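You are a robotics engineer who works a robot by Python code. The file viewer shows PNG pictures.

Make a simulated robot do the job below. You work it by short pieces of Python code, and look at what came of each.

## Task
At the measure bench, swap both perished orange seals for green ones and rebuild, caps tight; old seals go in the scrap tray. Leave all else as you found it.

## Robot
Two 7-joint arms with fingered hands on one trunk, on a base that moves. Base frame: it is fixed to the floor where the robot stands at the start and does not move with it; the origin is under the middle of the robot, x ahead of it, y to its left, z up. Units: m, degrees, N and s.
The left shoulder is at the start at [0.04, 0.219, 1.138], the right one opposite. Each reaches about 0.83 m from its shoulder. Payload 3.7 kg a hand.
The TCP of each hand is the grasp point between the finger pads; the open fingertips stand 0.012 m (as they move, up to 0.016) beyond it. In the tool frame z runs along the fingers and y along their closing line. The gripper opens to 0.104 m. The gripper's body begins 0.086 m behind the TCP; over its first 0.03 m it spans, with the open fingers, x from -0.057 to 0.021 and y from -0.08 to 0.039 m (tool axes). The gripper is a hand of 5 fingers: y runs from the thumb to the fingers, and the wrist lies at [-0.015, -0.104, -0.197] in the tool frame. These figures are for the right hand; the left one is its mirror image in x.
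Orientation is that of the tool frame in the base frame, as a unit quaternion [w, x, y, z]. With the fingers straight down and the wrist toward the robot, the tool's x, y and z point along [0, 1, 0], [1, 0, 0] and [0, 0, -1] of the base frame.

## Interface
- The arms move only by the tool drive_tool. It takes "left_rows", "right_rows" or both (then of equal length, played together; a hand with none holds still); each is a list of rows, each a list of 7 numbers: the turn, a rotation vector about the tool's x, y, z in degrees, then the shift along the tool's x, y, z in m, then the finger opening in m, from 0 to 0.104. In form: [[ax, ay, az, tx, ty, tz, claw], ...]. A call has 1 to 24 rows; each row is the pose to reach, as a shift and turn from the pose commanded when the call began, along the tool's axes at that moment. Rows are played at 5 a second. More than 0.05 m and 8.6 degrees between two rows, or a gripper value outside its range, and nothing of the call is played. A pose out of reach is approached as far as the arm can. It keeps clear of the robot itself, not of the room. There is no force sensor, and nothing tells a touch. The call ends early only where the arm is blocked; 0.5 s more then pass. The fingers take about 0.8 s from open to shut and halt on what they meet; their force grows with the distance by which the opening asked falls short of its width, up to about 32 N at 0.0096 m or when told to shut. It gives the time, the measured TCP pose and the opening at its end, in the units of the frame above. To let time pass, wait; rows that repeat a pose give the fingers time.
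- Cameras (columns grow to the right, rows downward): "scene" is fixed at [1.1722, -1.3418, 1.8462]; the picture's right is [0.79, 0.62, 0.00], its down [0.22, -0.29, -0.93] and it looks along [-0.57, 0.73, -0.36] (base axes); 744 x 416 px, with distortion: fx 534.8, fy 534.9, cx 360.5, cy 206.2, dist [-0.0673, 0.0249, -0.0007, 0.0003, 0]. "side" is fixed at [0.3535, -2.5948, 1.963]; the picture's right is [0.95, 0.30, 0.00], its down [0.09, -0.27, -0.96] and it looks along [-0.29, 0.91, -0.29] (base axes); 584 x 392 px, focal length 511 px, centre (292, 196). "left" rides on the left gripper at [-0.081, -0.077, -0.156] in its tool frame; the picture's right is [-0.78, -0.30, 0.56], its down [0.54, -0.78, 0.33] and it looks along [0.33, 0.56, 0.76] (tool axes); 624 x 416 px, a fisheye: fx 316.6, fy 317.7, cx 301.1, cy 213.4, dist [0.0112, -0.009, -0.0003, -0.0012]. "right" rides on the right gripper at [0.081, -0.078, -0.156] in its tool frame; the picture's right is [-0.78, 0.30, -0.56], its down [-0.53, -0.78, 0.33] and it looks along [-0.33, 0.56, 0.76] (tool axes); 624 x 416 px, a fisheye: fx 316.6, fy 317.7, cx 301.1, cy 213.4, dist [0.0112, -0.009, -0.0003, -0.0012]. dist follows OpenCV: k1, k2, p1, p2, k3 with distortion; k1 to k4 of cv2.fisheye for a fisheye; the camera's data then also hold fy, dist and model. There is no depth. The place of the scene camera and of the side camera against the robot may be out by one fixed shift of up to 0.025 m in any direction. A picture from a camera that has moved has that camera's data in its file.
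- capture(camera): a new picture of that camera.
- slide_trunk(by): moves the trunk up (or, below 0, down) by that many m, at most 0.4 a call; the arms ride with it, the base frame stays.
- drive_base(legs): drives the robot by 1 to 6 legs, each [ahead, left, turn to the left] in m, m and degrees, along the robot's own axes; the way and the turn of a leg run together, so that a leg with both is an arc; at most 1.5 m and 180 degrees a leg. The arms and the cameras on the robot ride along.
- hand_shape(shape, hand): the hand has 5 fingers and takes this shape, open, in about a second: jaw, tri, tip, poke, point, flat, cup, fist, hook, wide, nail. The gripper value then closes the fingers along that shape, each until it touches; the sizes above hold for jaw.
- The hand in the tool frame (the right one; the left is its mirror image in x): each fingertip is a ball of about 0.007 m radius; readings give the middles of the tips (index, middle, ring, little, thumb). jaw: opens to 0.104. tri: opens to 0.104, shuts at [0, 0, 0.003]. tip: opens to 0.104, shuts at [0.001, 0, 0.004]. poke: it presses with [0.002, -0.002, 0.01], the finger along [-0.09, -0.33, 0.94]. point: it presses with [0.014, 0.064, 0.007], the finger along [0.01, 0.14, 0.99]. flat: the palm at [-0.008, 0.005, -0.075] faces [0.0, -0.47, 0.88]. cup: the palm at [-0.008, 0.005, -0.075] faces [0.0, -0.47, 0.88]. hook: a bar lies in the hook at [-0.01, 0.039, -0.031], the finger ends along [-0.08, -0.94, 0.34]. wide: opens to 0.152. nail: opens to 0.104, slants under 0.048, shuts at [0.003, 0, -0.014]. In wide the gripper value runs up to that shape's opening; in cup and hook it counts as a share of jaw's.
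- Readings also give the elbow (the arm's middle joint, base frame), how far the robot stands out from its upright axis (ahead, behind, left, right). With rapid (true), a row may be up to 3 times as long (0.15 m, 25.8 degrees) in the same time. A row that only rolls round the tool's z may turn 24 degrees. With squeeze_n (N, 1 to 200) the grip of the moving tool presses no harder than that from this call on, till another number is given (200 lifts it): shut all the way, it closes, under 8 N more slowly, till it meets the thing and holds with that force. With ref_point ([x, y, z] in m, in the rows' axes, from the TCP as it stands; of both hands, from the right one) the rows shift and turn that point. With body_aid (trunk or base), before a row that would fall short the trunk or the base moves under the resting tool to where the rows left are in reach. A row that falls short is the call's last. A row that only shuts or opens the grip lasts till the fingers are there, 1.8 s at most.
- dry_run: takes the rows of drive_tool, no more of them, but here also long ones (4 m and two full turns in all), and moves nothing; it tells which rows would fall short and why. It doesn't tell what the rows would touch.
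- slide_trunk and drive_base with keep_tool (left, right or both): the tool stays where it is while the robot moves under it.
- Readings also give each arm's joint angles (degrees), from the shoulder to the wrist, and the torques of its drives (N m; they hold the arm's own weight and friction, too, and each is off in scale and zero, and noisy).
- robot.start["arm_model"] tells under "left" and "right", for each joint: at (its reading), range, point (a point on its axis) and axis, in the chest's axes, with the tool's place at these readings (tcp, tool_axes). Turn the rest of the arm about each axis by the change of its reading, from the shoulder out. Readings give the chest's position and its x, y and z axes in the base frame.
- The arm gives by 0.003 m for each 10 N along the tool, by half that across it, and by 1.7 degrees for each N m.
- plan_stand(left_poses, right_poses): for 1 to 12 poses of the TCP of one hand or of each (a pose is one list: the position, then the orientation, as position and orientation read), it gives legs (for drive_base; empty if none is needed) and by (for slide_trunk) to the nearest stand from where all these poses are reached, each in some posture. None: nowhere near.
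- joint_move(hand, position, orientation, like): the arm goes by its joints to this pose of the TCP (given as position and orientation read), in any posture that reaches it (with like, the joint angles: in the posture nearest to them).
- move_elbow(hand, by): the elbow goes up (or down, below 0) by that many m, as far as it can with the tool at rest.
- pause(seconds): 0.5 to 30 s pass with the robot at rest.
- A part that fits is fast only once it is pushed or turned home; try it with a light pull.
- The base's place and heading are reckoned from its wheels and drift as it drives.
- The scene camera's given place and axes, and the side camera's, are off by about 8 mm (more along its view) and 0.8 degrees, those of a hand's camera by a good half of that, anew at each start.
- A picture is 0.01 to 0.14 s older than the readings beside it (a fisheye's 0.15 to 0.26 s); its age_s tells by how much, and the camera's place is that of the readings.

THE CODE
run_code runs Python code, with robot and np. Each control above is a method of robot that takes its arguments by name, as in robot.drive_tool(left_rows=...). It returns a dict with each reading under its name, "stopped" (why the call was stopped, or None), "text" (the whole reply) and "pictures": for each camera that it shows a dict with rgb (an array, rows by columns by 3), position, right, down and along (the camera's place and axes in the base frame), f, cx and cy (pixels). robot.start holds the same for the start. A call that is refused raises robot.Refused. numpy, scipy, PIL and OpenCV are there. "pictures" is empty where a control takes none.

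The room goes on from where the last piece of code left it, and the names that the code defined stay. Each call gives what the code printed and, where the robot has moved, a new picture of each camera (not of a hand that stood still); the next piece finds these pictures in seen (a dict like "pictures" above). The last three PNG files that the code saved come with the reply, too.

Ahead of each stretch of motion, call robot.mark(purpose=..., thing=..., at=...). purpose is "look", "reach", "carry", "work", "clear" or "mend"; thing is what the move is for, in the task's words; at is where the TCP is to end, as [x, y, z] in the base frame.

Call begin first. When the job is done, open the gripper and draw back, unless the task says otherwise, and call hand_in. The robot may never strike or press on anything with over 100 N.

Request:
begin()

```text
The code runs in /workdir/runs/start0.
t: 0.0
left_position: [0.3895, 0.4143, 1.1007]
left_orientation: [0.001, 0.707, 0.707, -0.001]
left_finger_gap: 0.1037
left_shape: jaw
left_fingertips: [[-0.0063, 0.0583, 0.0033], [0.0106, 0.059, 0.0039], [0.0285, 0.0596, -0.0002], [0.0424, 0.0561, -0.0188], [0.0006, -0.0585, 0.0014]]
left_joint angles: [12.5, 91.2, 20.3, 115.5, 89.1, -85.7, 26.0]
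left_joint torques: [8.11, 11.84, 5.72, -1.25, -0.39, 0.77, 0.11]
left_elbow: [0.0542, 0.5364, 1.1525]
right_position: [0.2954, 0.0181, 1.217]
right_orientation: [-0.001, 0.708, 0.706, 0.0]
right_finger_gap: 0.1035
right_shape: jaw
right_fingertips: [[0.006, 0.0585, 0.0031], [-0.0109, 0.0591, 0.0048], [-0.0267, 0.0593, -0.0003], [-0.0436, 0.0574, -0.0194], [-0.0001, -0.0589, 0.0026]]
right_joint angles: [132.0, 13.7, -69.4, 109.7, -77.5, 108.6, -80.9]
right_joint torques: [7.7, 2.68, 2.7, -2.69, -1.18, 0.18, 0.01]
right_elbow: [0.2681, -0.2779, 1.3537]
trunk travel left (down, up): [-0.375, 0.096]
robot x, y, heading: [0.0034, -0.0024, 0.1]
stands out: [0.466, 0.36, 0.602, 0.337]
chest position: [0.0007, 0.0021, 1.139]
chest axes: [[1.0, 0.0, -0.0007], [0.0, 1.0, -0.002], [0.0007, 0.002, 1.0]]
at 0 s; pictures: scene, right, left, side
```

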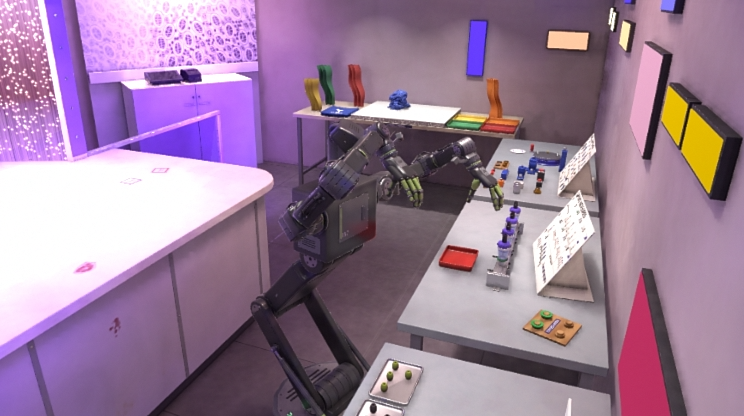

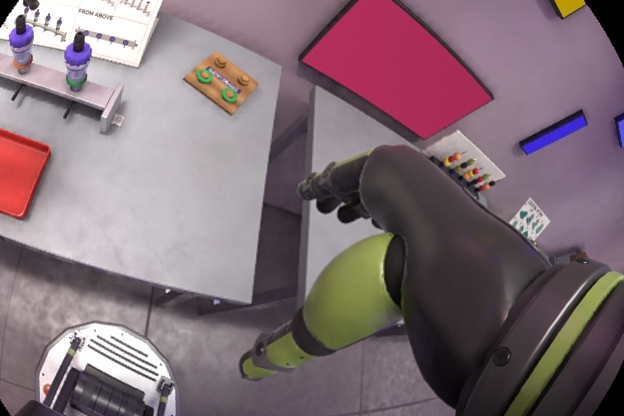

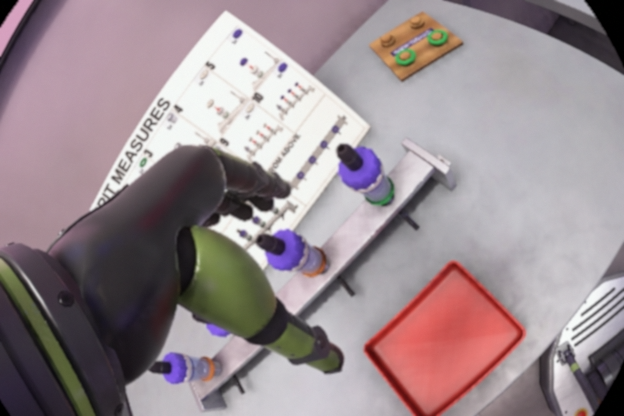

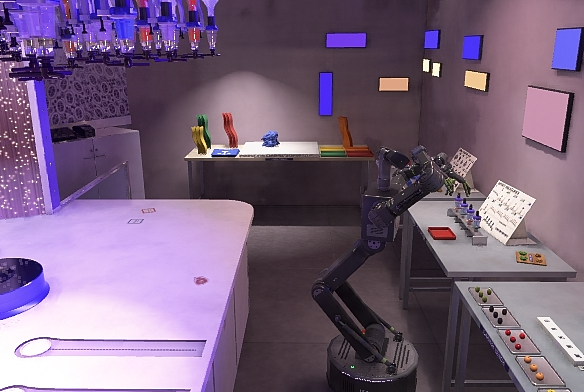

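```python
from PIL import Image
import cv2, json
P=robot.start['pictures']
print(robot.start.keys())
for k,v in P.items():
    print(k,{a:(b if a!='rgb' else b.shape) for a,b in v.items()})
def crop(p,box,s,name):
    im=Image.fromarray(p['rgb']).crop(box); im=im.resize((int(im.width*s),int(im.height*s)),Image.LANCZOS); im.save(name)
crop(P['scene'],(420,170,620,360),5,'a.png')
crop(P['left'],(90,0,540,416),2.6,'b.png')
crop(P['right'],(0,0,300,230),4,'c.png')
print(robot.start['arm_model'])
```

```text
dict_keys(['stopped', 'text', 't', 'left_position', 'left_orientation', 'left_finger_gap', 'left_shape', 'left_fingertips', 'left_joint angles', 'left_joint torques', 'left_elbow', 'right_position', 'right_orientation', 'right_finger_gap', 'right_shape', 'right_fingertips', 'right_joint angles', 'right_joint torques', 'right_elbow', 'trunk travel left (down, up)', 'robot x, y, heading', 'stands out', 'chest position', 'chest axes', 'pictures', 'arm_model'])
scene {'position': array([ 1.1722, -1.3418,  1.8462]), 'right': array([0.7871, 0.6169, 0.    ]), 'down': array([ 0.2237, -0.2854, -0.932 ]), 'along': array([-0.5749,  0.7335, -0.3626]), 'f': 534.8, 'cx': 360.5, 'cy': 206.2, 'fy': 534.9, 'dist': array([-0.0673,  0.0249, -0.0007,  0.0003,  0.    ]), 'model': 'radial', 'age_s': 0.113, 'rgb': (416, 744, 3)}
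right {'position': array([0.2181, 0.0992, 1.3728]), 'right': array([ 0.2957, -0.7768,  0.5559]), 'down': array([-0.7775, -0.5339, -0.3325]), 'along': array([ 0.555 , -0.3339, -0.7618]), 'f': 316.6, 'cx': 301.1, 'cy': 213.4, 'fy': 317.7, 'dist': array([ 0.0112, -0.009 , -0.0003, -0.0012]), 'model': 'fisheye', 'age_s': 0.205, 'rgb': (416, 624, 3)}
left {'position': array([0.313 , 0.3346, 1.2573]), 'right': array([-0.2968, -0.7756, -0.5572]), 'down': array([-0.7766,  0.5355, -0.3317]), 'along': array([ 0.5557,  0.3343, -0.7612]), 'f': 316.6, 'cx': 301.1, 'cy': 213.4, 'fy': 317.7, 'dist': array([ 0.0112, -0.009 , -0.0003, -0.0012]), 'model': 'fisheye', 'age_s': 0.194, 'rgb': (416, 624, 3)}
side {'position': array([ 0.3535, -2.5948,  1.963 ]), 'right': array([0.9533, 0.302 , 0.    ]), 'down': array([ 0.0862, -0.272 , -0.9584]), 'along': array([-0.2895,  0.9137, -0.2854]), 'f': 511.3, 'cx': 292.0, 'cy': 196.0, 'age_s': 0.085, 'rgb': (392, 584, 3)}
{'left': {'at': [12.49, 91.2, 20.3, 115.54, 89.13, -85.74, 26.0], 'range': [[-66.0, 170.0], [-23.0, 147.0], [-147.0, 147.0], [2.0, 144.0], [-164.0, 164.0], [-115.0, 115.0], [-172.0, 172.0]], 'point': [[0.0392, 0.1483, 0.0009], [0.0392, 0.2169, 0.0011], [0.0388, 0.312, 0.0032], [0.0546, 0.5338, 0.019], [0.133, 0.5107, 0.069], [0.2843, 0.4233, 0.1645], [0.3174, 0.4235, 0.1206]], 'axis': [[0.0, -1.0, -0.002], [0.9762, -0.0004, 0.217], [0.0045, -0.9997, -0.0225], [0.5421, 0.0213, -0.84], [-0.7601, 0.4386, -0.4794], [-0.35, -0.898, -0.2667], [-0.6024, -0.0023, 0.7982]], 'slides': [False, False, False, False, False, False, False], 'tcp': [0.3889, 0.4089, -0.0327], 'tool_axes': [[0.0001, 1.0, 0.003], [1.0, -0.0001, 0.0007], [0.0007, 0.003, -1.0]]}, 'right': {'at': [132.0, 13.72, -69.37, 109.72, -77.51, 108.59, -80.9], 'range': [[-66.0, 170.0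], [-23.0, 147.0], [-147.0, 147.0], [2.0, 144.0], [-164.0, 164.0], [-115.0, 115.0], [-172.0, 172.0]], 'point': [[0.0392, -0.1529, 0.0003], [0.0392, -0.2214, 0.0002], [0.1079, -0.2441, 0.062], [0.2666, -0.2789, 0.2146], [0.2507, -0.1896, 0.2454], [0.1889, -0.0033, 0.279], [0.222, -0.0032, 0.2351]], 'axis': [[0.0, -1.0, -0.002], [0.6697, 0.0015, -0.7426], [0.7214, -0.2385, 0.6501], [-0.6888, -0.3435, 0.6384], [-0.3103, 0.9356, 0.1686], [-0.7886, -0.1543, -0.5952], [0.6021, 0.0029, -0.7984]], 'slides': [False, False, False, False, False, False, False], 'tcp': [0.2934, 0.0124, 0.0819], 'tool_axes': [[0.0013, 1.0, 0.0046], [1.0, -0.0013, 0.0003], [0.0003, 0.0046, -1.0]]}}
at 0 s; pictures: a.png, b.png, c.png
```

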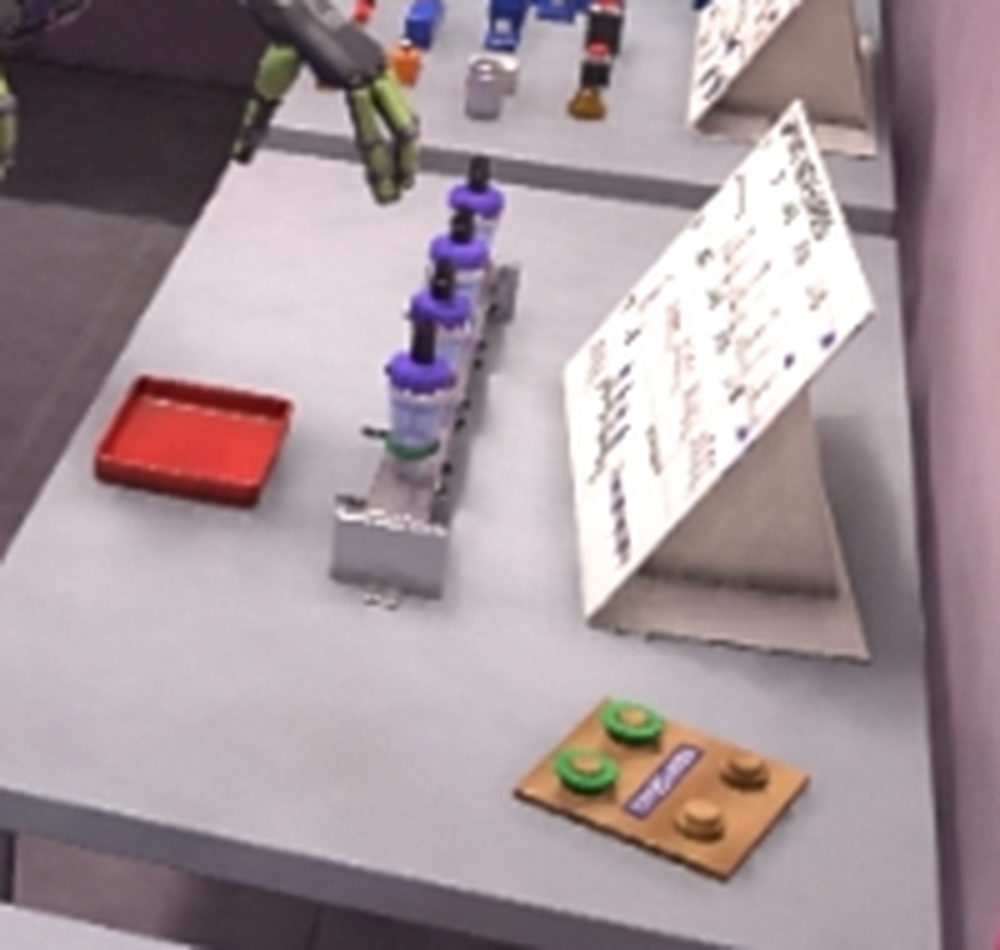

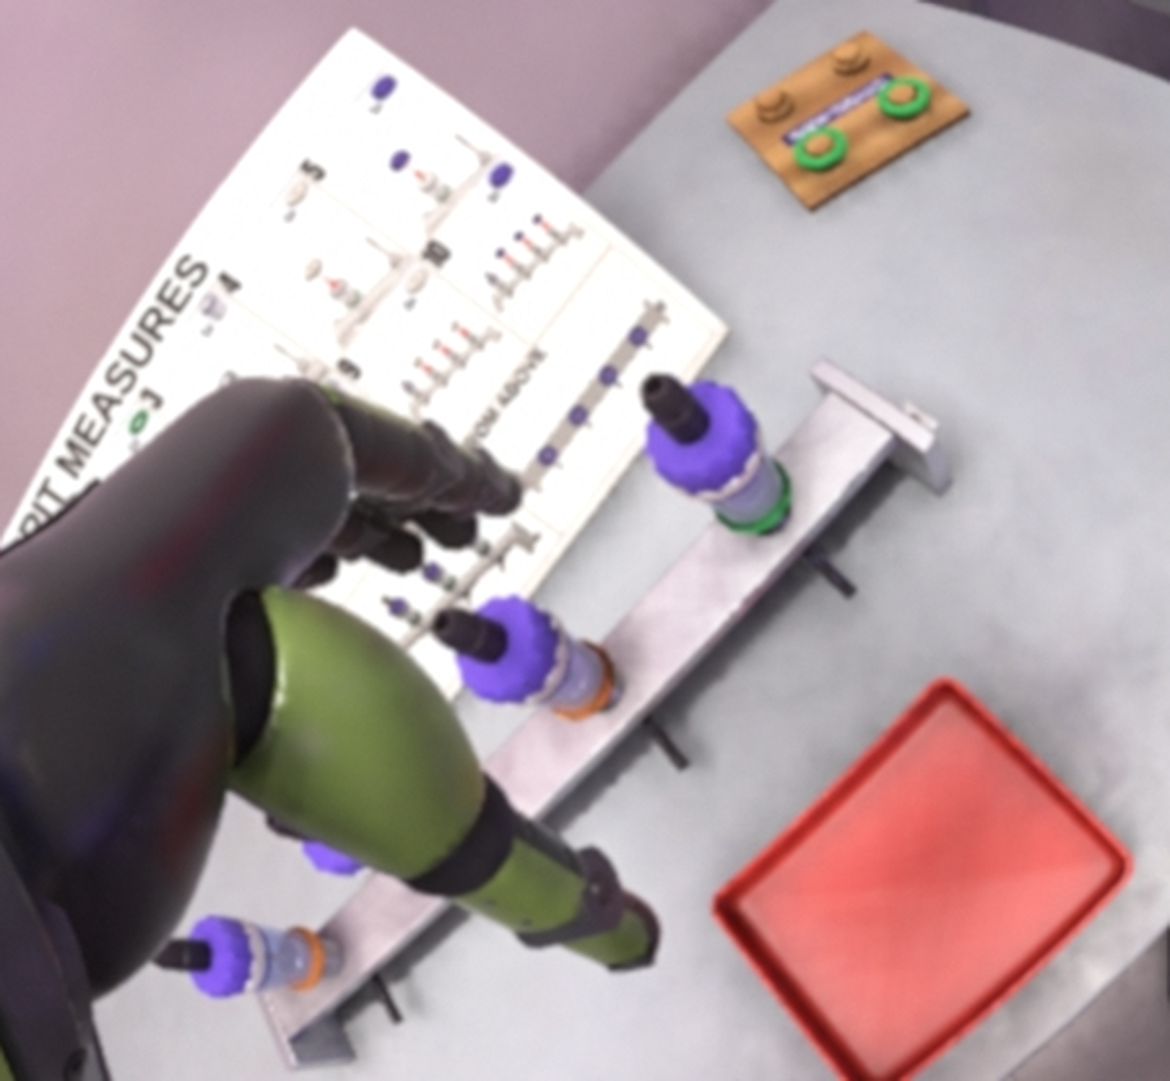

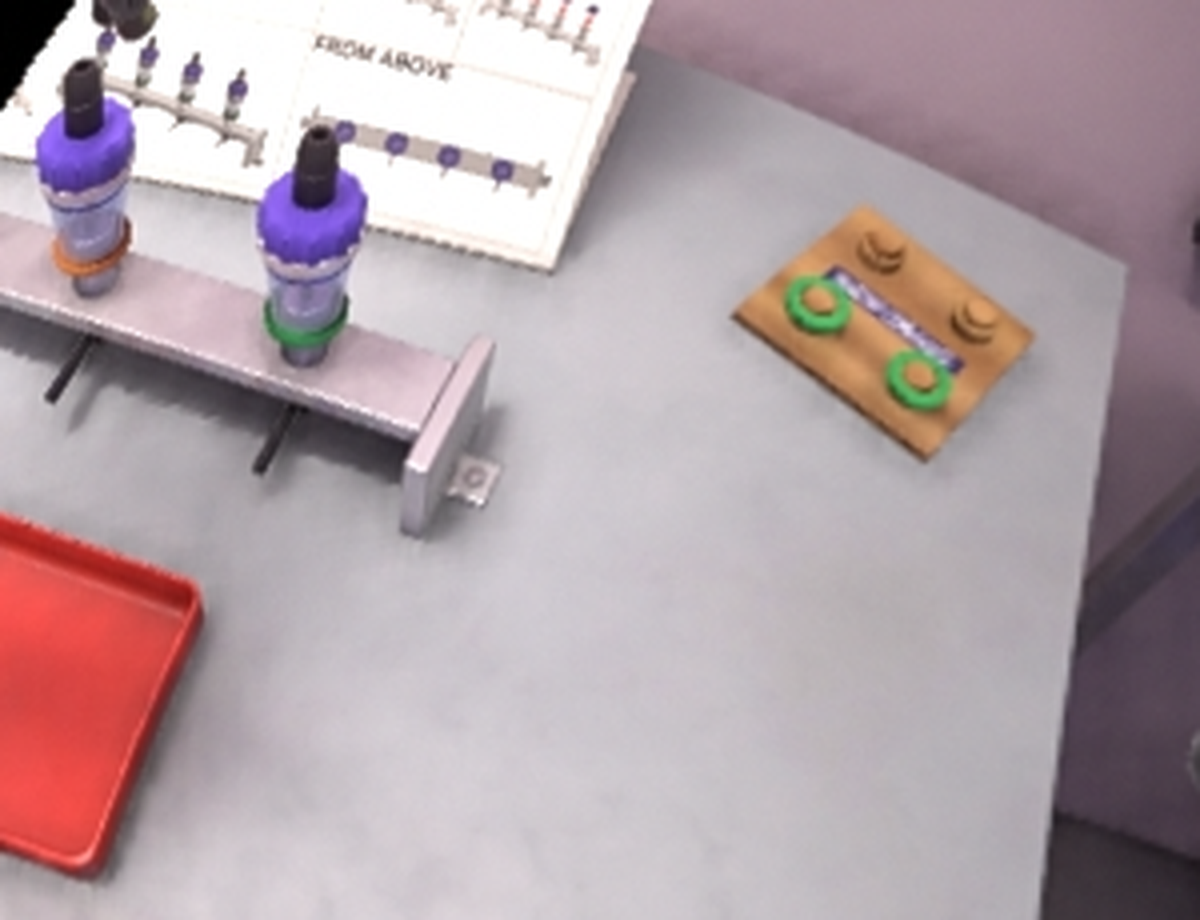

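```python
from scipy.spatial.transform import Rotation as Rot, Slerp
from scipy.optimize import least_squares
from PIL import ImageDraw
np.set_printoptions(precision=4,suppress=True,linewidth=150)
def camR(p):
    M=np.array([p['right'],p['down'],p['along']],float)
    U,S,V=np.linalg.svd(M); return U@V
def Kmat(p): return np.array([[p['f'],0,p['cx']],[0,p.get('fy',p['f']),p['cy']],[0,0,1.]])
def ray(p,uv):
    uv=np.array(uv,float).reshape(-1,1,2)
    m=p.get('model')
    if m=='fisheye': n=cv2.fisheye.undistortPoints(uv,Kmat(p),np.array(p['dist'],float))
    elif m=='radial': n=cv2.undistortPoints(uv,Kmat(p),np.array(p['dist'],float))
    else: n=cv2.undistortPoints(uv,Kmat(p),None)
    n=n.reshape(-1,2); d=np.c_[n,np.ones(len(n))]@camR(p); d/=np.linalg.norm(d,axis=1)[:,None]
    return d[0] if len(d)==1 else d
def proj(p,X):
    X=np.array(X,float); sh=X.shape[:-1]; c=(X.reshape(-1,3)-p['position'])@camR(p).T
    m=p.get('model')
    if m=='fisheye':
        r=np.hypot(c[:,0],c[:,1])+1e-12; th=np.arctan2(r,c[:,2]); k=p['dist']
        td=th*(1+k[0]*th**2+k[1]*th**4+k[2]*th**6+k[3]*th**8); x=td*c[:,0]/r; y=td*c[:,1]/r
    else:
        x=c[:,0]/c[:,2]; y=c[:,1]/c[:,2]
        if m=='radial':
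            k1,k2,p1,p2,k3=p['dist']; r2=x*x+y*y; s=1+k1*r2+k2*r2**2+k3*r2**3
            x,y=x*s+2*p1*x*y+p2*(r2+2*x*x), y*s+p1*(r2+2*y*y)+2*p2*x*y
    return np.stack([x*p['f']+p['cx'],y*p.get('fy',p['f'])+p['cy']],-1).reshape(*sh,2)
def tri(obs):
    A=np.zeros((3,3));b=np.zeros(3)
    for p,uv in obs:
        d=ray(p,uv); M=np.eye(3)-np.outer(d,d); A+=M;b+=M@p['position']
    X=np.linalg.solve(A,b)
    return X,[np.round(proj(p,X)-uv,1) for p,uv in obs]
def onz(p,uv,z):
    d=ray(p,uv); return p['position']+d*((z-p['position'][2])/d[2])
def plane_view(p,o,ex,ey,w,h,ppm):
    u,v=np.meshgrid(np.arange(int(w*ppm))/ppm,np.arange(int(h*ppm))/ppm)
    X=np.array(o)+u[...,None]*np.array(ex)+v[...,None]*np.array(ey)
    m=proj(p,X).astype(np.float32)
    return cv2.remap(p['rgb'],m[...,0],m[...,1],cv2.INTER_CUBIC)
def zoom(p,box,s,name=None,pts=None,grid=True):
    x0,y0,x1,y1=box
    u,v=np.meshgrid(x0+np.arange(int((x1-x0)*s))/s,y0+np.arange(int((y1-y0)*s))/s)
    im=Image.fromarray(cv2.remap(p['rgb'],u.astype(np.float32),v.astype(np.float32),cv2.INTER_CUBIC))
    d=ImageDraw.Draw(im)
    if grid:
        st=10 if s>=5 else 20
        for x in range(int(np.ceil(x0/st))*st,x1,st): d.line([((x-x0)*s,0),((x-x0)*s,8)],fill='yellow'); d.text(((x-x0)*s+2,8),str(x),fill='yellow')
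        for y in range(int(np.ceil(y0/st))*st,y1,st): d.line([(0,(y-y0)*s),(8,(y-y0)*s)],fill='yellow'); d.text((10,(y-y0)*s-4),str(y),fill='yellow')
    if pts is not None:
        for q in proj(p,np.array(pts).reshape(-1,3)):
            x,y=(q[0]-x0)*s,(q[1]-y0)*s; d.ellipse([x-1.5,y-1.5,x+1.5,y+1.5],fill='cyan')
    if name: im.save(name)
    return im
L=lambda x,y:(90+x/2.6-0.3,y/2.6-0.3); Rr=lambda x,y:(x/4-0.375,y/4-0.375); S=lambda x,y:(420+x/5-0.4,170+y/5-0.4)
feat={'tip4':(L(657,385),Rr(320,135),S(424,318)),'tip3':(L(445,625),Rr(85,68),S(444,262)),
'g1':(L(819,146),Rr(819,297),S(633,716)),'g2':(L(902,93),Rr(921,374),S(587,764)),
'p1':(L(771,100),Rr(882,245),S(745,762)),'p2':(L(850,55),Rr(978,313),S(701,812)),
'brd1':(L(812,210),Rr(735,318),S(608,700)),'brd2':(L(970,112),Rr(927,460),S(516,793)),
'lever4':(L(852,594),Rr(260,470),S(338,501)),'lever3':(L(686,766),Rr(50,398),S(365,433)),
'cardBR':(L(728,328),Rr(553,268),S(588,622)),'trayc':(L(945,680),Rr(200,590),S(258,490)),
'railfoot':(L(945,492),Rr(412,535),S(332,578))}
for k,(l,r,s) in feat.items():
    a=tri([(P['left'],l),(P['right'],r)]); b=tri([(P['left'],l),(P['right'],r),(P['scene'],s)])
    print(k,a,'|',b)
print('tip1',tri([(P['left'],L(160,955)),(P['scene'],S(479,158))]))
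print('cardTR',tri([(P['left'],L(352,28)),(P['scene'],S(873,312))]))
```

```text
tip4 (array([0.4989, 0.3672, 1.0444]), [array([1.6, 2.1]), array([ 0.9, -1.4])]) | (array([0.4942, 0.3654, 1.0521]), [array([1.3, 0.1]), array([-0.2, -3.4]), array([-0.6,  0.9])])
tip3 (array([0.4649, 0.4745, 1.046 ]), [array([1.7, 2.6]), array([ 1.2, -1.6])]) | (array([0.4625, 0.4718, 1.0521]), [array([0.1, 1.4]), array([ 0.8, -3.4]), array([-0.8,  0.9])])
g1 (array([0.7303, 0.2144, 0.8877]), [array([-0., -0.]), array([-0.,  0.])]) | (array([0.7304, 0.2142, 0.8872]), [array([0.1, 0.1]), array([-0. ,  0.2]), array([ 0.2, -0.1])])
g2 (array([0.7298, 0.1431, 0.8855]), [array([0.1, 0.2]), array([ 0.1, -0.1])]) | (array([0.7275, 0.143 , 0.8867]), [array([0.8, 0.2]), array([-0.1,  0.1]), array([ 0.5, -0.2])])
p1 (array([0.7986, 0.211 , 0.8875]), [array([0.5, 0.5]), array([ 0.3, -0.5])]) | (array([0.8051, 0.2109, 0.8826]), [array([-0.1,  0.9]), array([ 0.8, -0.4]), array([-0.2, -0. ])])
p2 (array([0.7983, 0.1409, 0.8847]), [array([-0.4, -0.4]), array([-0.2,  0.4])]) | (array([0.8016, 0.1402, 0.882 ]), [array([-0.6, -0.1]), array([0.1, 0.6]), array([ 0. , -0.1])])
brd1 (array([0.7035, 0.2453, 0.8673]), [array([0.5, 0.7]), array([ 0.4, -0.6])]) | (array([0.7014, 0.2458, 0.8706]), [array([0.3, 0.2]), array([ 0.1, -1.2]), array([-0.5,  0.4])])
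brd2 (array([0.7003, 0.1122, 0.8647]), [array([0.3, 0.3]), array([ 0.2, -0.3])]) | (array([0.6955, 0.1125, 0.8681]), [array([1.4, 0.2]), array([-0.3,  0. ]), array([ 0.8, -0.2])])
lever4 (array([0.461 , 0.3583, 0.886 ]), [array([0.9, 2.3]), array([ 1.2, -1.3])]) | (array([0.4535, 0.3537, 0.8984]), [array([4.6, 2.3]), array([-0.1, -1.4]), array([ 1.1, -0.1])])
lever3 (array([0.4258, 0.4684, 0.8905]), [array([0.8, 3.2]), array([ 1.8, -1.5])]) | (array([0.4211, 0.462 , 0.9019]), [array([2.6, 3.2]), array([ 1.1, -2.2]), array([0.3, 0.1])])
cardBR (array([0.6551, 0.3372, 0.8738]), [array([0.7, 0.9]), array([ 0.5, -0.8])]) | (array([0.6544, 0.3368, 0.874 ]), [array([1.1, 1. ]), array([ 0.4, -0.6]), array([ 0.2, -0.2])])
trayc (array([0.4024, 0.3407, 0.882 ]), [array([0.7, 2.4]), array([ 1.3, -1.2])]) | (array([0.3963, 0.3364, 0.8957]), [array([4.9, 2.7]), array([-0.1, -1.5]), array([1.2, 0.1])])
railfoot (array([0.4918, 0.2905, 0.8591]), [array([0.7, 1.5]), array([ 0.8, -0.9])]) | (array([0.4834, 0.2879, 0.8721]), [array([4.3, 1.3]), array([-0.6, -1. ]), array([ 1.2, -0. ])])
tip1 (array([0.4027, 0.6774, 1.0599]), [array([-4.7, -1.1]), array([-0.7,  1.2])])
cardTR (array([0.7927, 0.3952, 1.1255]), [array([-3.6, -1.3]), array([-0.8,  1.6])])
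at 0 s; pictures: none, as the robot has not moved
```

```python
BR=np.array([0.655,0.337,0.874]); TR=np.array([0.7927,0.3952,1.1255])
up=(TR-BR); H=np.linalg.norm(up); up/=H
ex=np.cross(up,[0,0,1.]); ex/=np.linalg.norm(ex)
print(H,up,ex)
ex=np.array([0.305,-0.952,0]); W=0.46
o=TR-ex*(W)+up*0.02
ims=[plane_view(P[c],o,ex,-up,W+0.03,H+0.04,2400) for c in ['left','right','scene']]
for im,n in zip(ims,'abc'): Image.fromarray(im).save(n+'.png')
```

```text
0.2925761097560769 [0.4706 0.1989 0.8596] [ 0.3893 -0.9211  0.    ]
at 0 s; pictures: a.png, b.png, c.png
```

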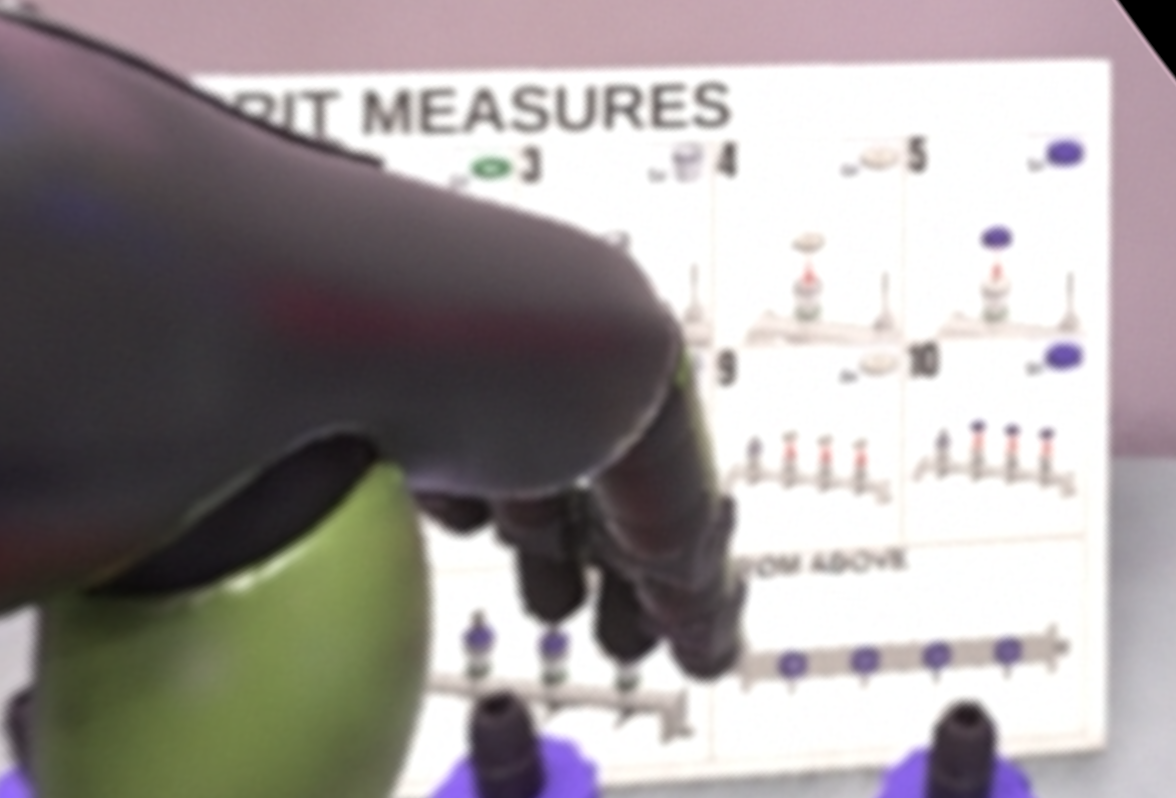

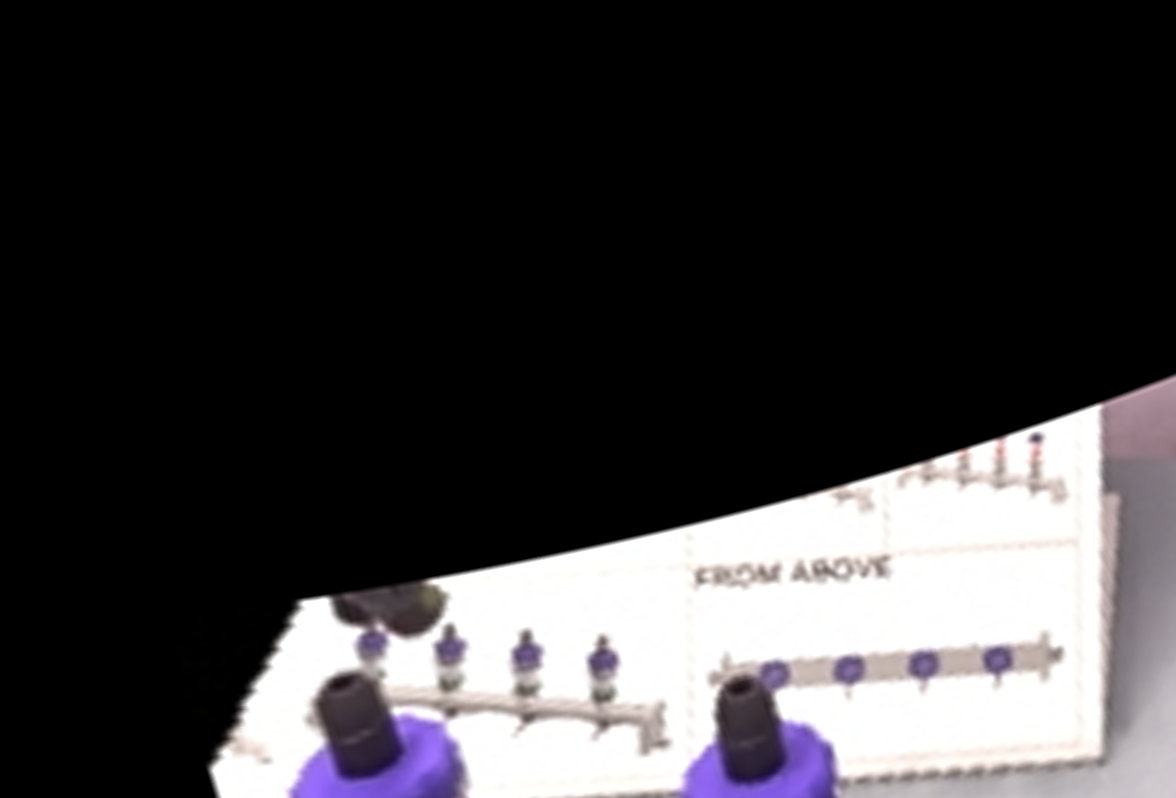

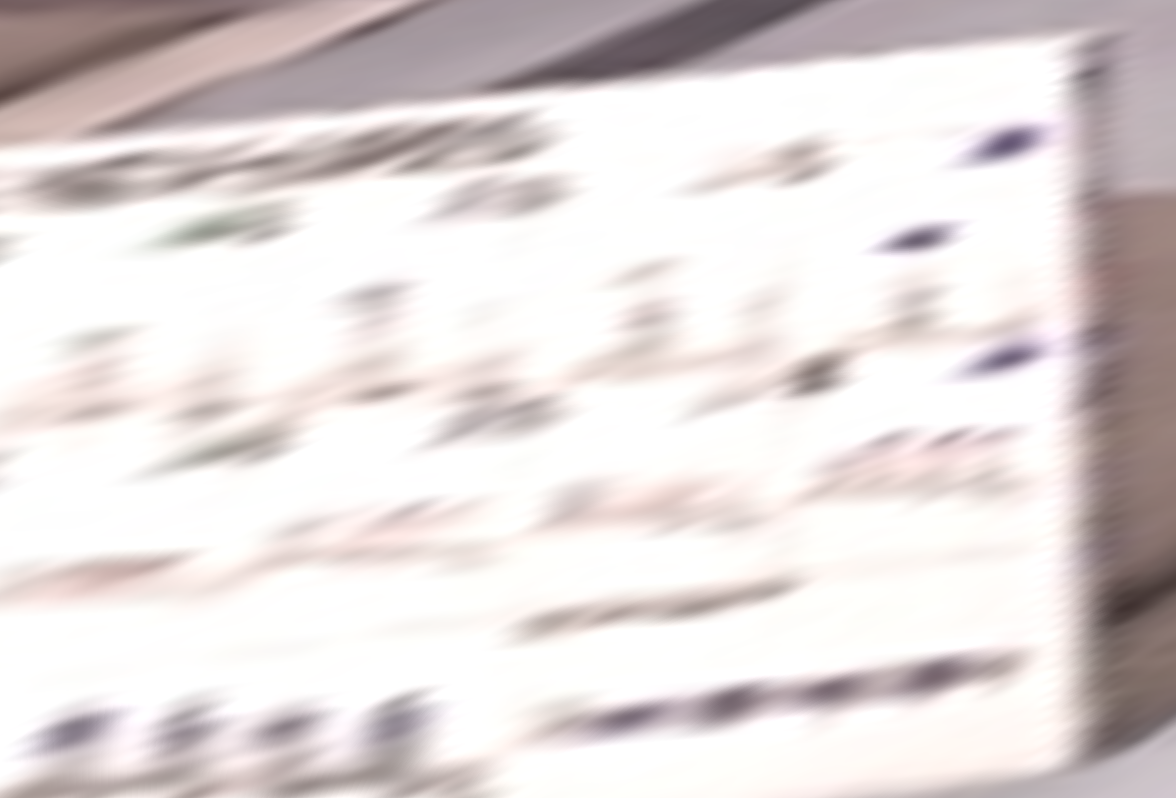

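```python
def side_view(p,c,z0,z1,w=0.09,ppm=5000,rot=None):
    c=np.array([c[0],c[1],0.]); d=c-p['position']; d[2]=0; d/=np.linalg.norm(d)
    ex=np.array([d[1],-d[0],0]); o=c-ex*w/2+np.array([0,0,z1])
    im=Image.fromarray(plane_view(p,o,ex,[0,0,-1],w,z1-z0,ppm)); dr=ImageDraw.Draw(im)
    for z in np.arange(np.ceil(z0*100)/100,z1,0.01):
        y=(z1-z)*ppm; dr.line([(0,y),(10,y)],fill='yellow'); dr.text((12,y-5),'%.2f'%z,fill='yellow')
    for k in range(-int(w*50),int(w*50)+1):
        x=(w/2+k*0.01)*ppm; dr.line([(x,0),(x,14 if k==0 else 7)],fill='yellow'); dr.line([(x,im.height),(x,im.height-(14 if k==0 else 7))],fill='yellow')
    return im
def hcat(ims,name):
    W=sum(i.width for i in ims);H=max(i.height for i in ims); o=Image.new('RGB',(W,H)); x=0
    for i in ims: o.paste(i,(x,0)); x+=i.width
    o.save(name)
hcat([side_view(P['right'],(0.4989,0.3672),0.87,1.07),side_view(P['right'],(0.4649,0.4745),0.87,1.07),side_view(P['left'],(0.397,0.689),0.87,1.07),side_view(P['scene'],(0.4989,0.3672),0.87,1.07)],'a.png')
zoom(P['side'],(380,140,584,392),4,'b.png')
zoom(P['right'],(0,150,330,416),3,'c.png')
for uv in [(250,302),(0,238),(281,66)]: print(onz(P['right'],uv,0.865))
```

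```text
[ 0.3683 -0.0921  0.865 ]
[0.2348 0.3223 0.865 ]
[0.9582 0.0881 0.865 ]
at 0 s; pictures: a.png, b.png, c.png
```

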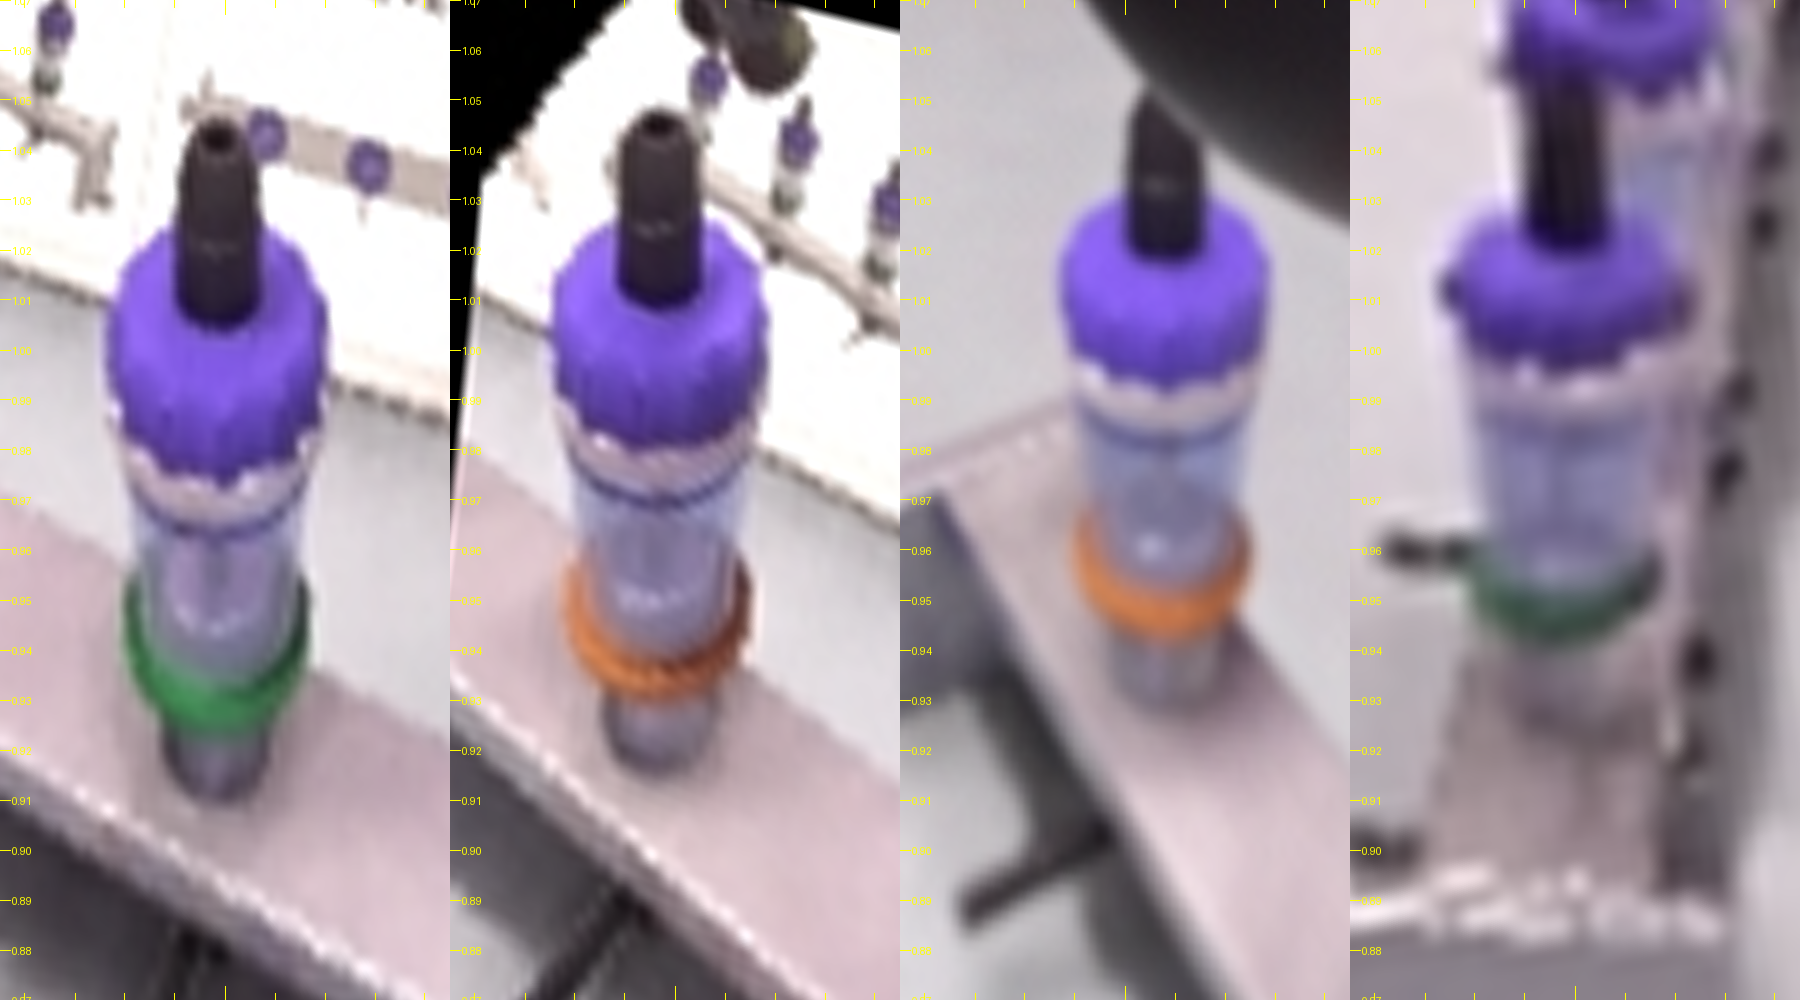

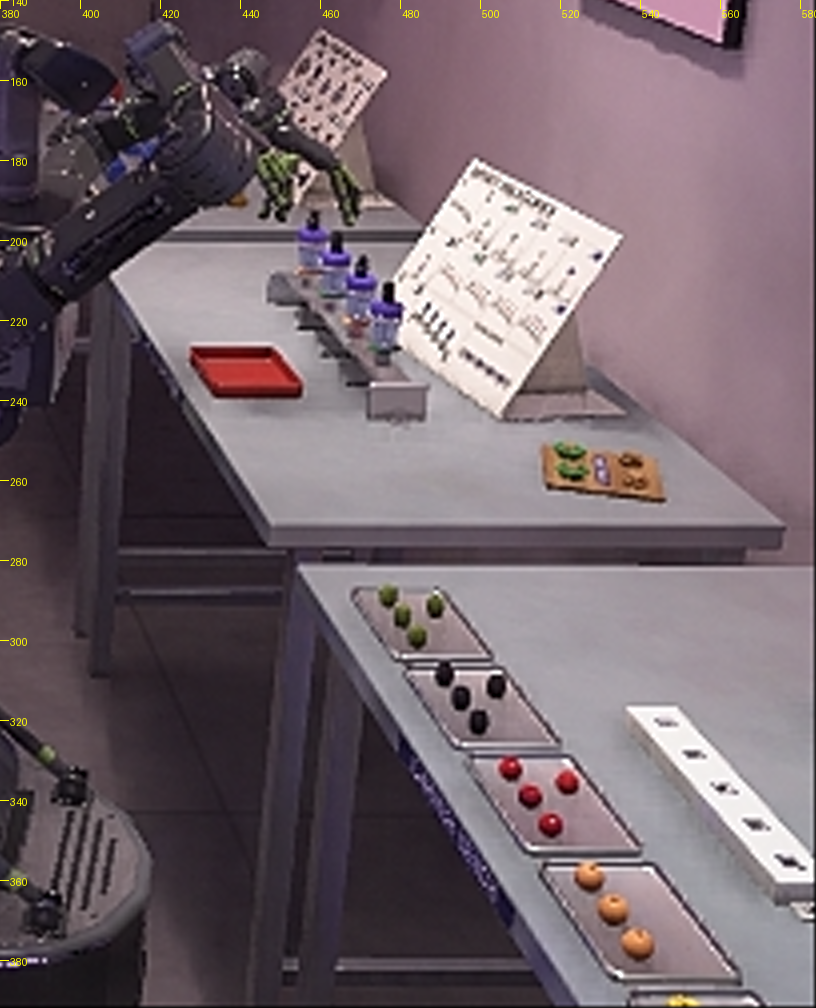

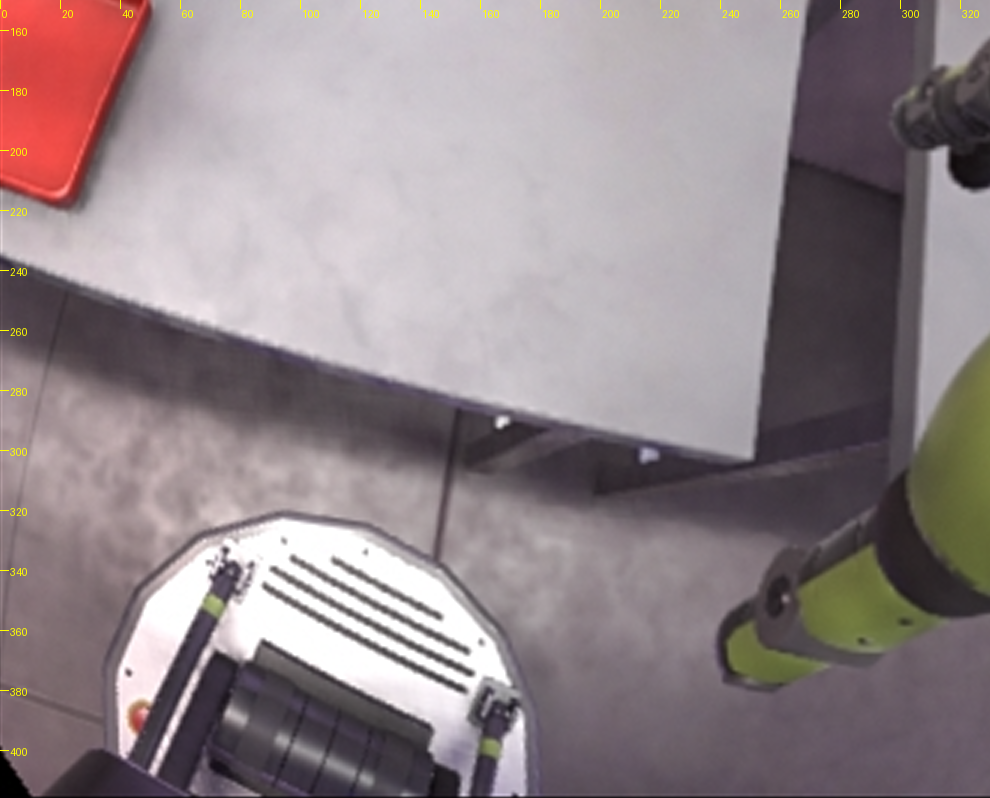

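```python
AM=robot.start['arm_model']
def fk(h,q,all=False):
    m=AM[h]; T=np.eye(4); pts=[];axs=[]
    for i in range(7):
        a=np.array(m['axis'][i]);a=a/np.linalg.norm(a); p=np.array(m['point'][i])
        pts.append(T[:3,:3]@p+T[:3,3]); axs.append(T[:3,:3]@a)
        R=Rot.from_rotvec(a*np.radians(q[i]-m['at'][i])).as_matrix(); Ti=np.eye(4);Ti[:3,:3]=R;Ti[:3,3]=p-R@p; T=T@Ti
    R=T[:3,:3]@np.array(m['tool_axes']).T; x=T[:3,:3]@np.array(m['tcp'])+T[:3,3]
    return (x,R,np.array(pts),np.array(axs)) if all else (x,R)
def Rdown(psi):
    c,s=np.cos(np.radians(psi)),np.sin(np.radians(psi)); return np.array([[-s,c,0],[c,s,0],[0,0,-1.]]).T
def ik(h,x,R,q0,it=60):
    q=np.array(q0,float); rg=np.array(AM[h]['range']); mid=rg.mean(1); hw=(rg[:,1]-rg[:,0])/2
    for k in range(it):
        xx,RR,pts,axs=fk(h,q,True); e=np.r_[x-xx,0.3*Rot.from_matrix(R@RR.T).as_rotvec()]
        J=np.r_[np.cross(axs,xx-pts).T,0.3*axs.T]
        Ji=J.T@np.linalg.inv(J@J.T+1e-4*np.eye(6)); g=-((q-mid)/hw)**5*(0.15 if k<it-10 else 0)
        dq=Ji@e+(np.eye(7)-Ji@J)@g; dq*=min(1,0.3/(abs(dq).max()+1e-9)); q=np.clip(q+np.degrees(dq),rg[:,0]+2,rg[:,1]-2)
    return q,np.linalg.norm(e)
for h,pos in [('left',(0.586,0.0,-0.134)),('left',(0.586,0.23,-0.134)),('right',(0.586,0.0,-0.134)),('right',(0.586,0.12,-0.134)),('left',(0.52,0.12,-0.134)),('right',(0.52,0.12,-0.134)),('right',(0.52,-0.1,-0.134))]:
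    q0,e=ik(h,np.array(pos),Rdown(0),AM['left']['at'] if h=='left' else [12.5,91,20,115,89,-85,26]); 
    if h=='right': q0,e=ik(h,np.array(pos),Rdown(0),AM['right']['at'],150)
    out=[]
    for sg in (-1,1):
        q=q0.copy(); ps=0
        while abs(ps)<200:
            q2,e=ik(h,np.array(pos),Rdown(ps+sg*10),q,25)
            if e>0.001: break
            q=q2; ps+=sg*10
        out.append((ps,q.round()))
    print(h,pos,q0.round(),out)
```

```text
left (0.586, 0.0, -0.134) [-64. 145.  72.  90.  74. -67.  80.] [(0, array([-64., 145.,  72.,  90.,  74., -67.,  80.])), (0, array([-64., 145.,  72.,  90.,  74., -67.,  80.]))]
left (0.586, 0.23, -0.134) [-53. 141.  45.  93.  87. -46.  55.] [(-50, array([-63., 136.,  55.,  76., 133., -48., -35.])), (20, array([-54., 145.,  49.,  93.,  80., -59.,  80.]))]
right (0.586, 0.0, -0.134) [ 106.   13. -102.   80. -109.   71. -107.] [(-70, array([ 104.,  -16., -110.,   37.,  -96.,  105.,  -64.])), (40, array([  99.,   20.,  -93.,   77.,  -94.,   57., -160.]))]
right (0.586, 0.12, -0.134) [ 104.   -9. -100.   58. -107.   73. -109.] [(-20, array([ 104.,  -17., -102.,   46., -106.,   84.,  -95.])), (40, array([  99.,    0.,  -93.,   60.,  -95.,   57., -156.]))]
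left (0.52, 0.12, -0.134) [-57. 145.  59. 108.  75. -60.  79.] [(0, array([-57., 145.,  59., 108.,  75., -60.,  79.])), (0, array([-57., 145.,  59., 108.,  75., -60.,  79.]))]
right (0.52, 0.12, -0.134) [ 109.   -5. -102.   77. -106.   77.  -94.] [(-40, array([ 109.,  -20., -106.,   54.,  -97.,   96.,  -69.])), (50, array([ 101.,    7.,  -94.,   78.,  -94.,   56., -154.]))]
right (0.52, -0.1, -0.134) [ 107.   34. -100.  107. -112.   75. -103.] [(-110, array([ 113.,   -1., -122.,   58.,  -67.,  112.,  -24.])), (40, array([ 100.,   42.,  -92.,  101.,  -95.,   59., -157.]))]
at 0 s; pictures: none, as the robot has not moved
```

```python
ST=dict(robot.start)
def q2R(q): return Rot.from_quat([q[1],q[2],q[3],q[0]]).as_matrix()
def R2q(R): q=Rot.from_matrix(R).as_quat(); return [float(q[3]),float(q[0]),float(q[1]),float(q[2])]
def pose(h,s=None):
    s=s or ST; return np.array(s[h+'_position'],float),q2R(s[h+'_orientation'])
def row(x0,R0,x,R,g): return [float(v) for v in np.r_[np.degrees(Rot.from_matrix(R0.T@R).as_rotvec()),R0.T@(np.array(x)-x0),g]]
def dry(h,poses,g=0.08):
    x0,R0=pose(h); return robot.dry_run(**{h+'_rows':[row(x0,R0,x,R,g) for x,R in poses]})
r=dry('right',[((0.55,0,1.1),Rdown(0))]+[((0.55,0,1.005),Rdown(p)) for p in range(0,170,15)])
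print(r)
r=dry('right',[((0.55,0,1.1),Rdown(0))]+[((0.55,0,1.005),Rdown(-p)) for p in range(0,170,15)])
print(r['text'])
```

```text
{'stopped': None, 'text': 'right hand would fall short: row 6, 7, 8, 9, 10, 11, 12, 13 (row 6: joint 7 at its end (1 is at the shoulder); short by 0.001 m and 7.0 degrees; no clear posture reaches the last pose from here; it does with the base 0.1 m ahead and 0.0 to the left; it does with the tool turned by [-8.0, -29.0, 0.0] degrees about the base axes; with body_aid the robot looks for a place from which the rows are in reach)\nright fingertips at the last pose, as now bent (base frame): [[0.492, 0.007, 1.004], [0.495, 0.024, 1.003], [0.499, 0.041, 1.007], [0.505, 0.055, 1.026], [0.606, -0.017, 1.005]]', 'right hand would fall short': 'row 6, 7, 8, 9, 10, 11, 12, 13 (row 6: joint 7 at its end (1 is at the shoulder); short by 0.001 m and 7.0 degrees; no clear posture reaches the last pose from here; it does with the base 0.1 m ahead and 0.0 to the left; it does with the tool turned by [-8.0, -29.0, 0.0] degrees about the base axes; with body_aid the robot looks for a place from which the rows are in reach)', 'right fingertips at the last pose, as now bent (base frame)': [[0.492, 0.007, 1.004], [0.495, 0.024, 1.003], [0.499, 0.041, 1.007], [0.505, 0.055, 1.026], [0.606, -0.017, 1.005]], 'pictures': {}}
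right hand would fall short: row 9, 10, 11, 12, 13 (row 9: joint 2, 6 at its end (1 is at the shoulder); short by 0.001 m and 6.0 degrees; no clear posture reaches the last pose from here; it does with the base 0.2 m ahead and 0.0 to the left; it does with the tool turned by [8.0, -29.0, 0.0] degrees about the base axes; with body_aid the robot looks for a place from which the rows are in reach)
right fingertips at the last pose, as now bent (base frame): [[0.495, -0.023, 1.004], [0.489, -0.006, 1.003], [0.485, 0.01, 1.007], [0.483, 0.025, 1.026], [0.606, 0.014, 1.005]]
at 0 s; pictures: scene, side
```

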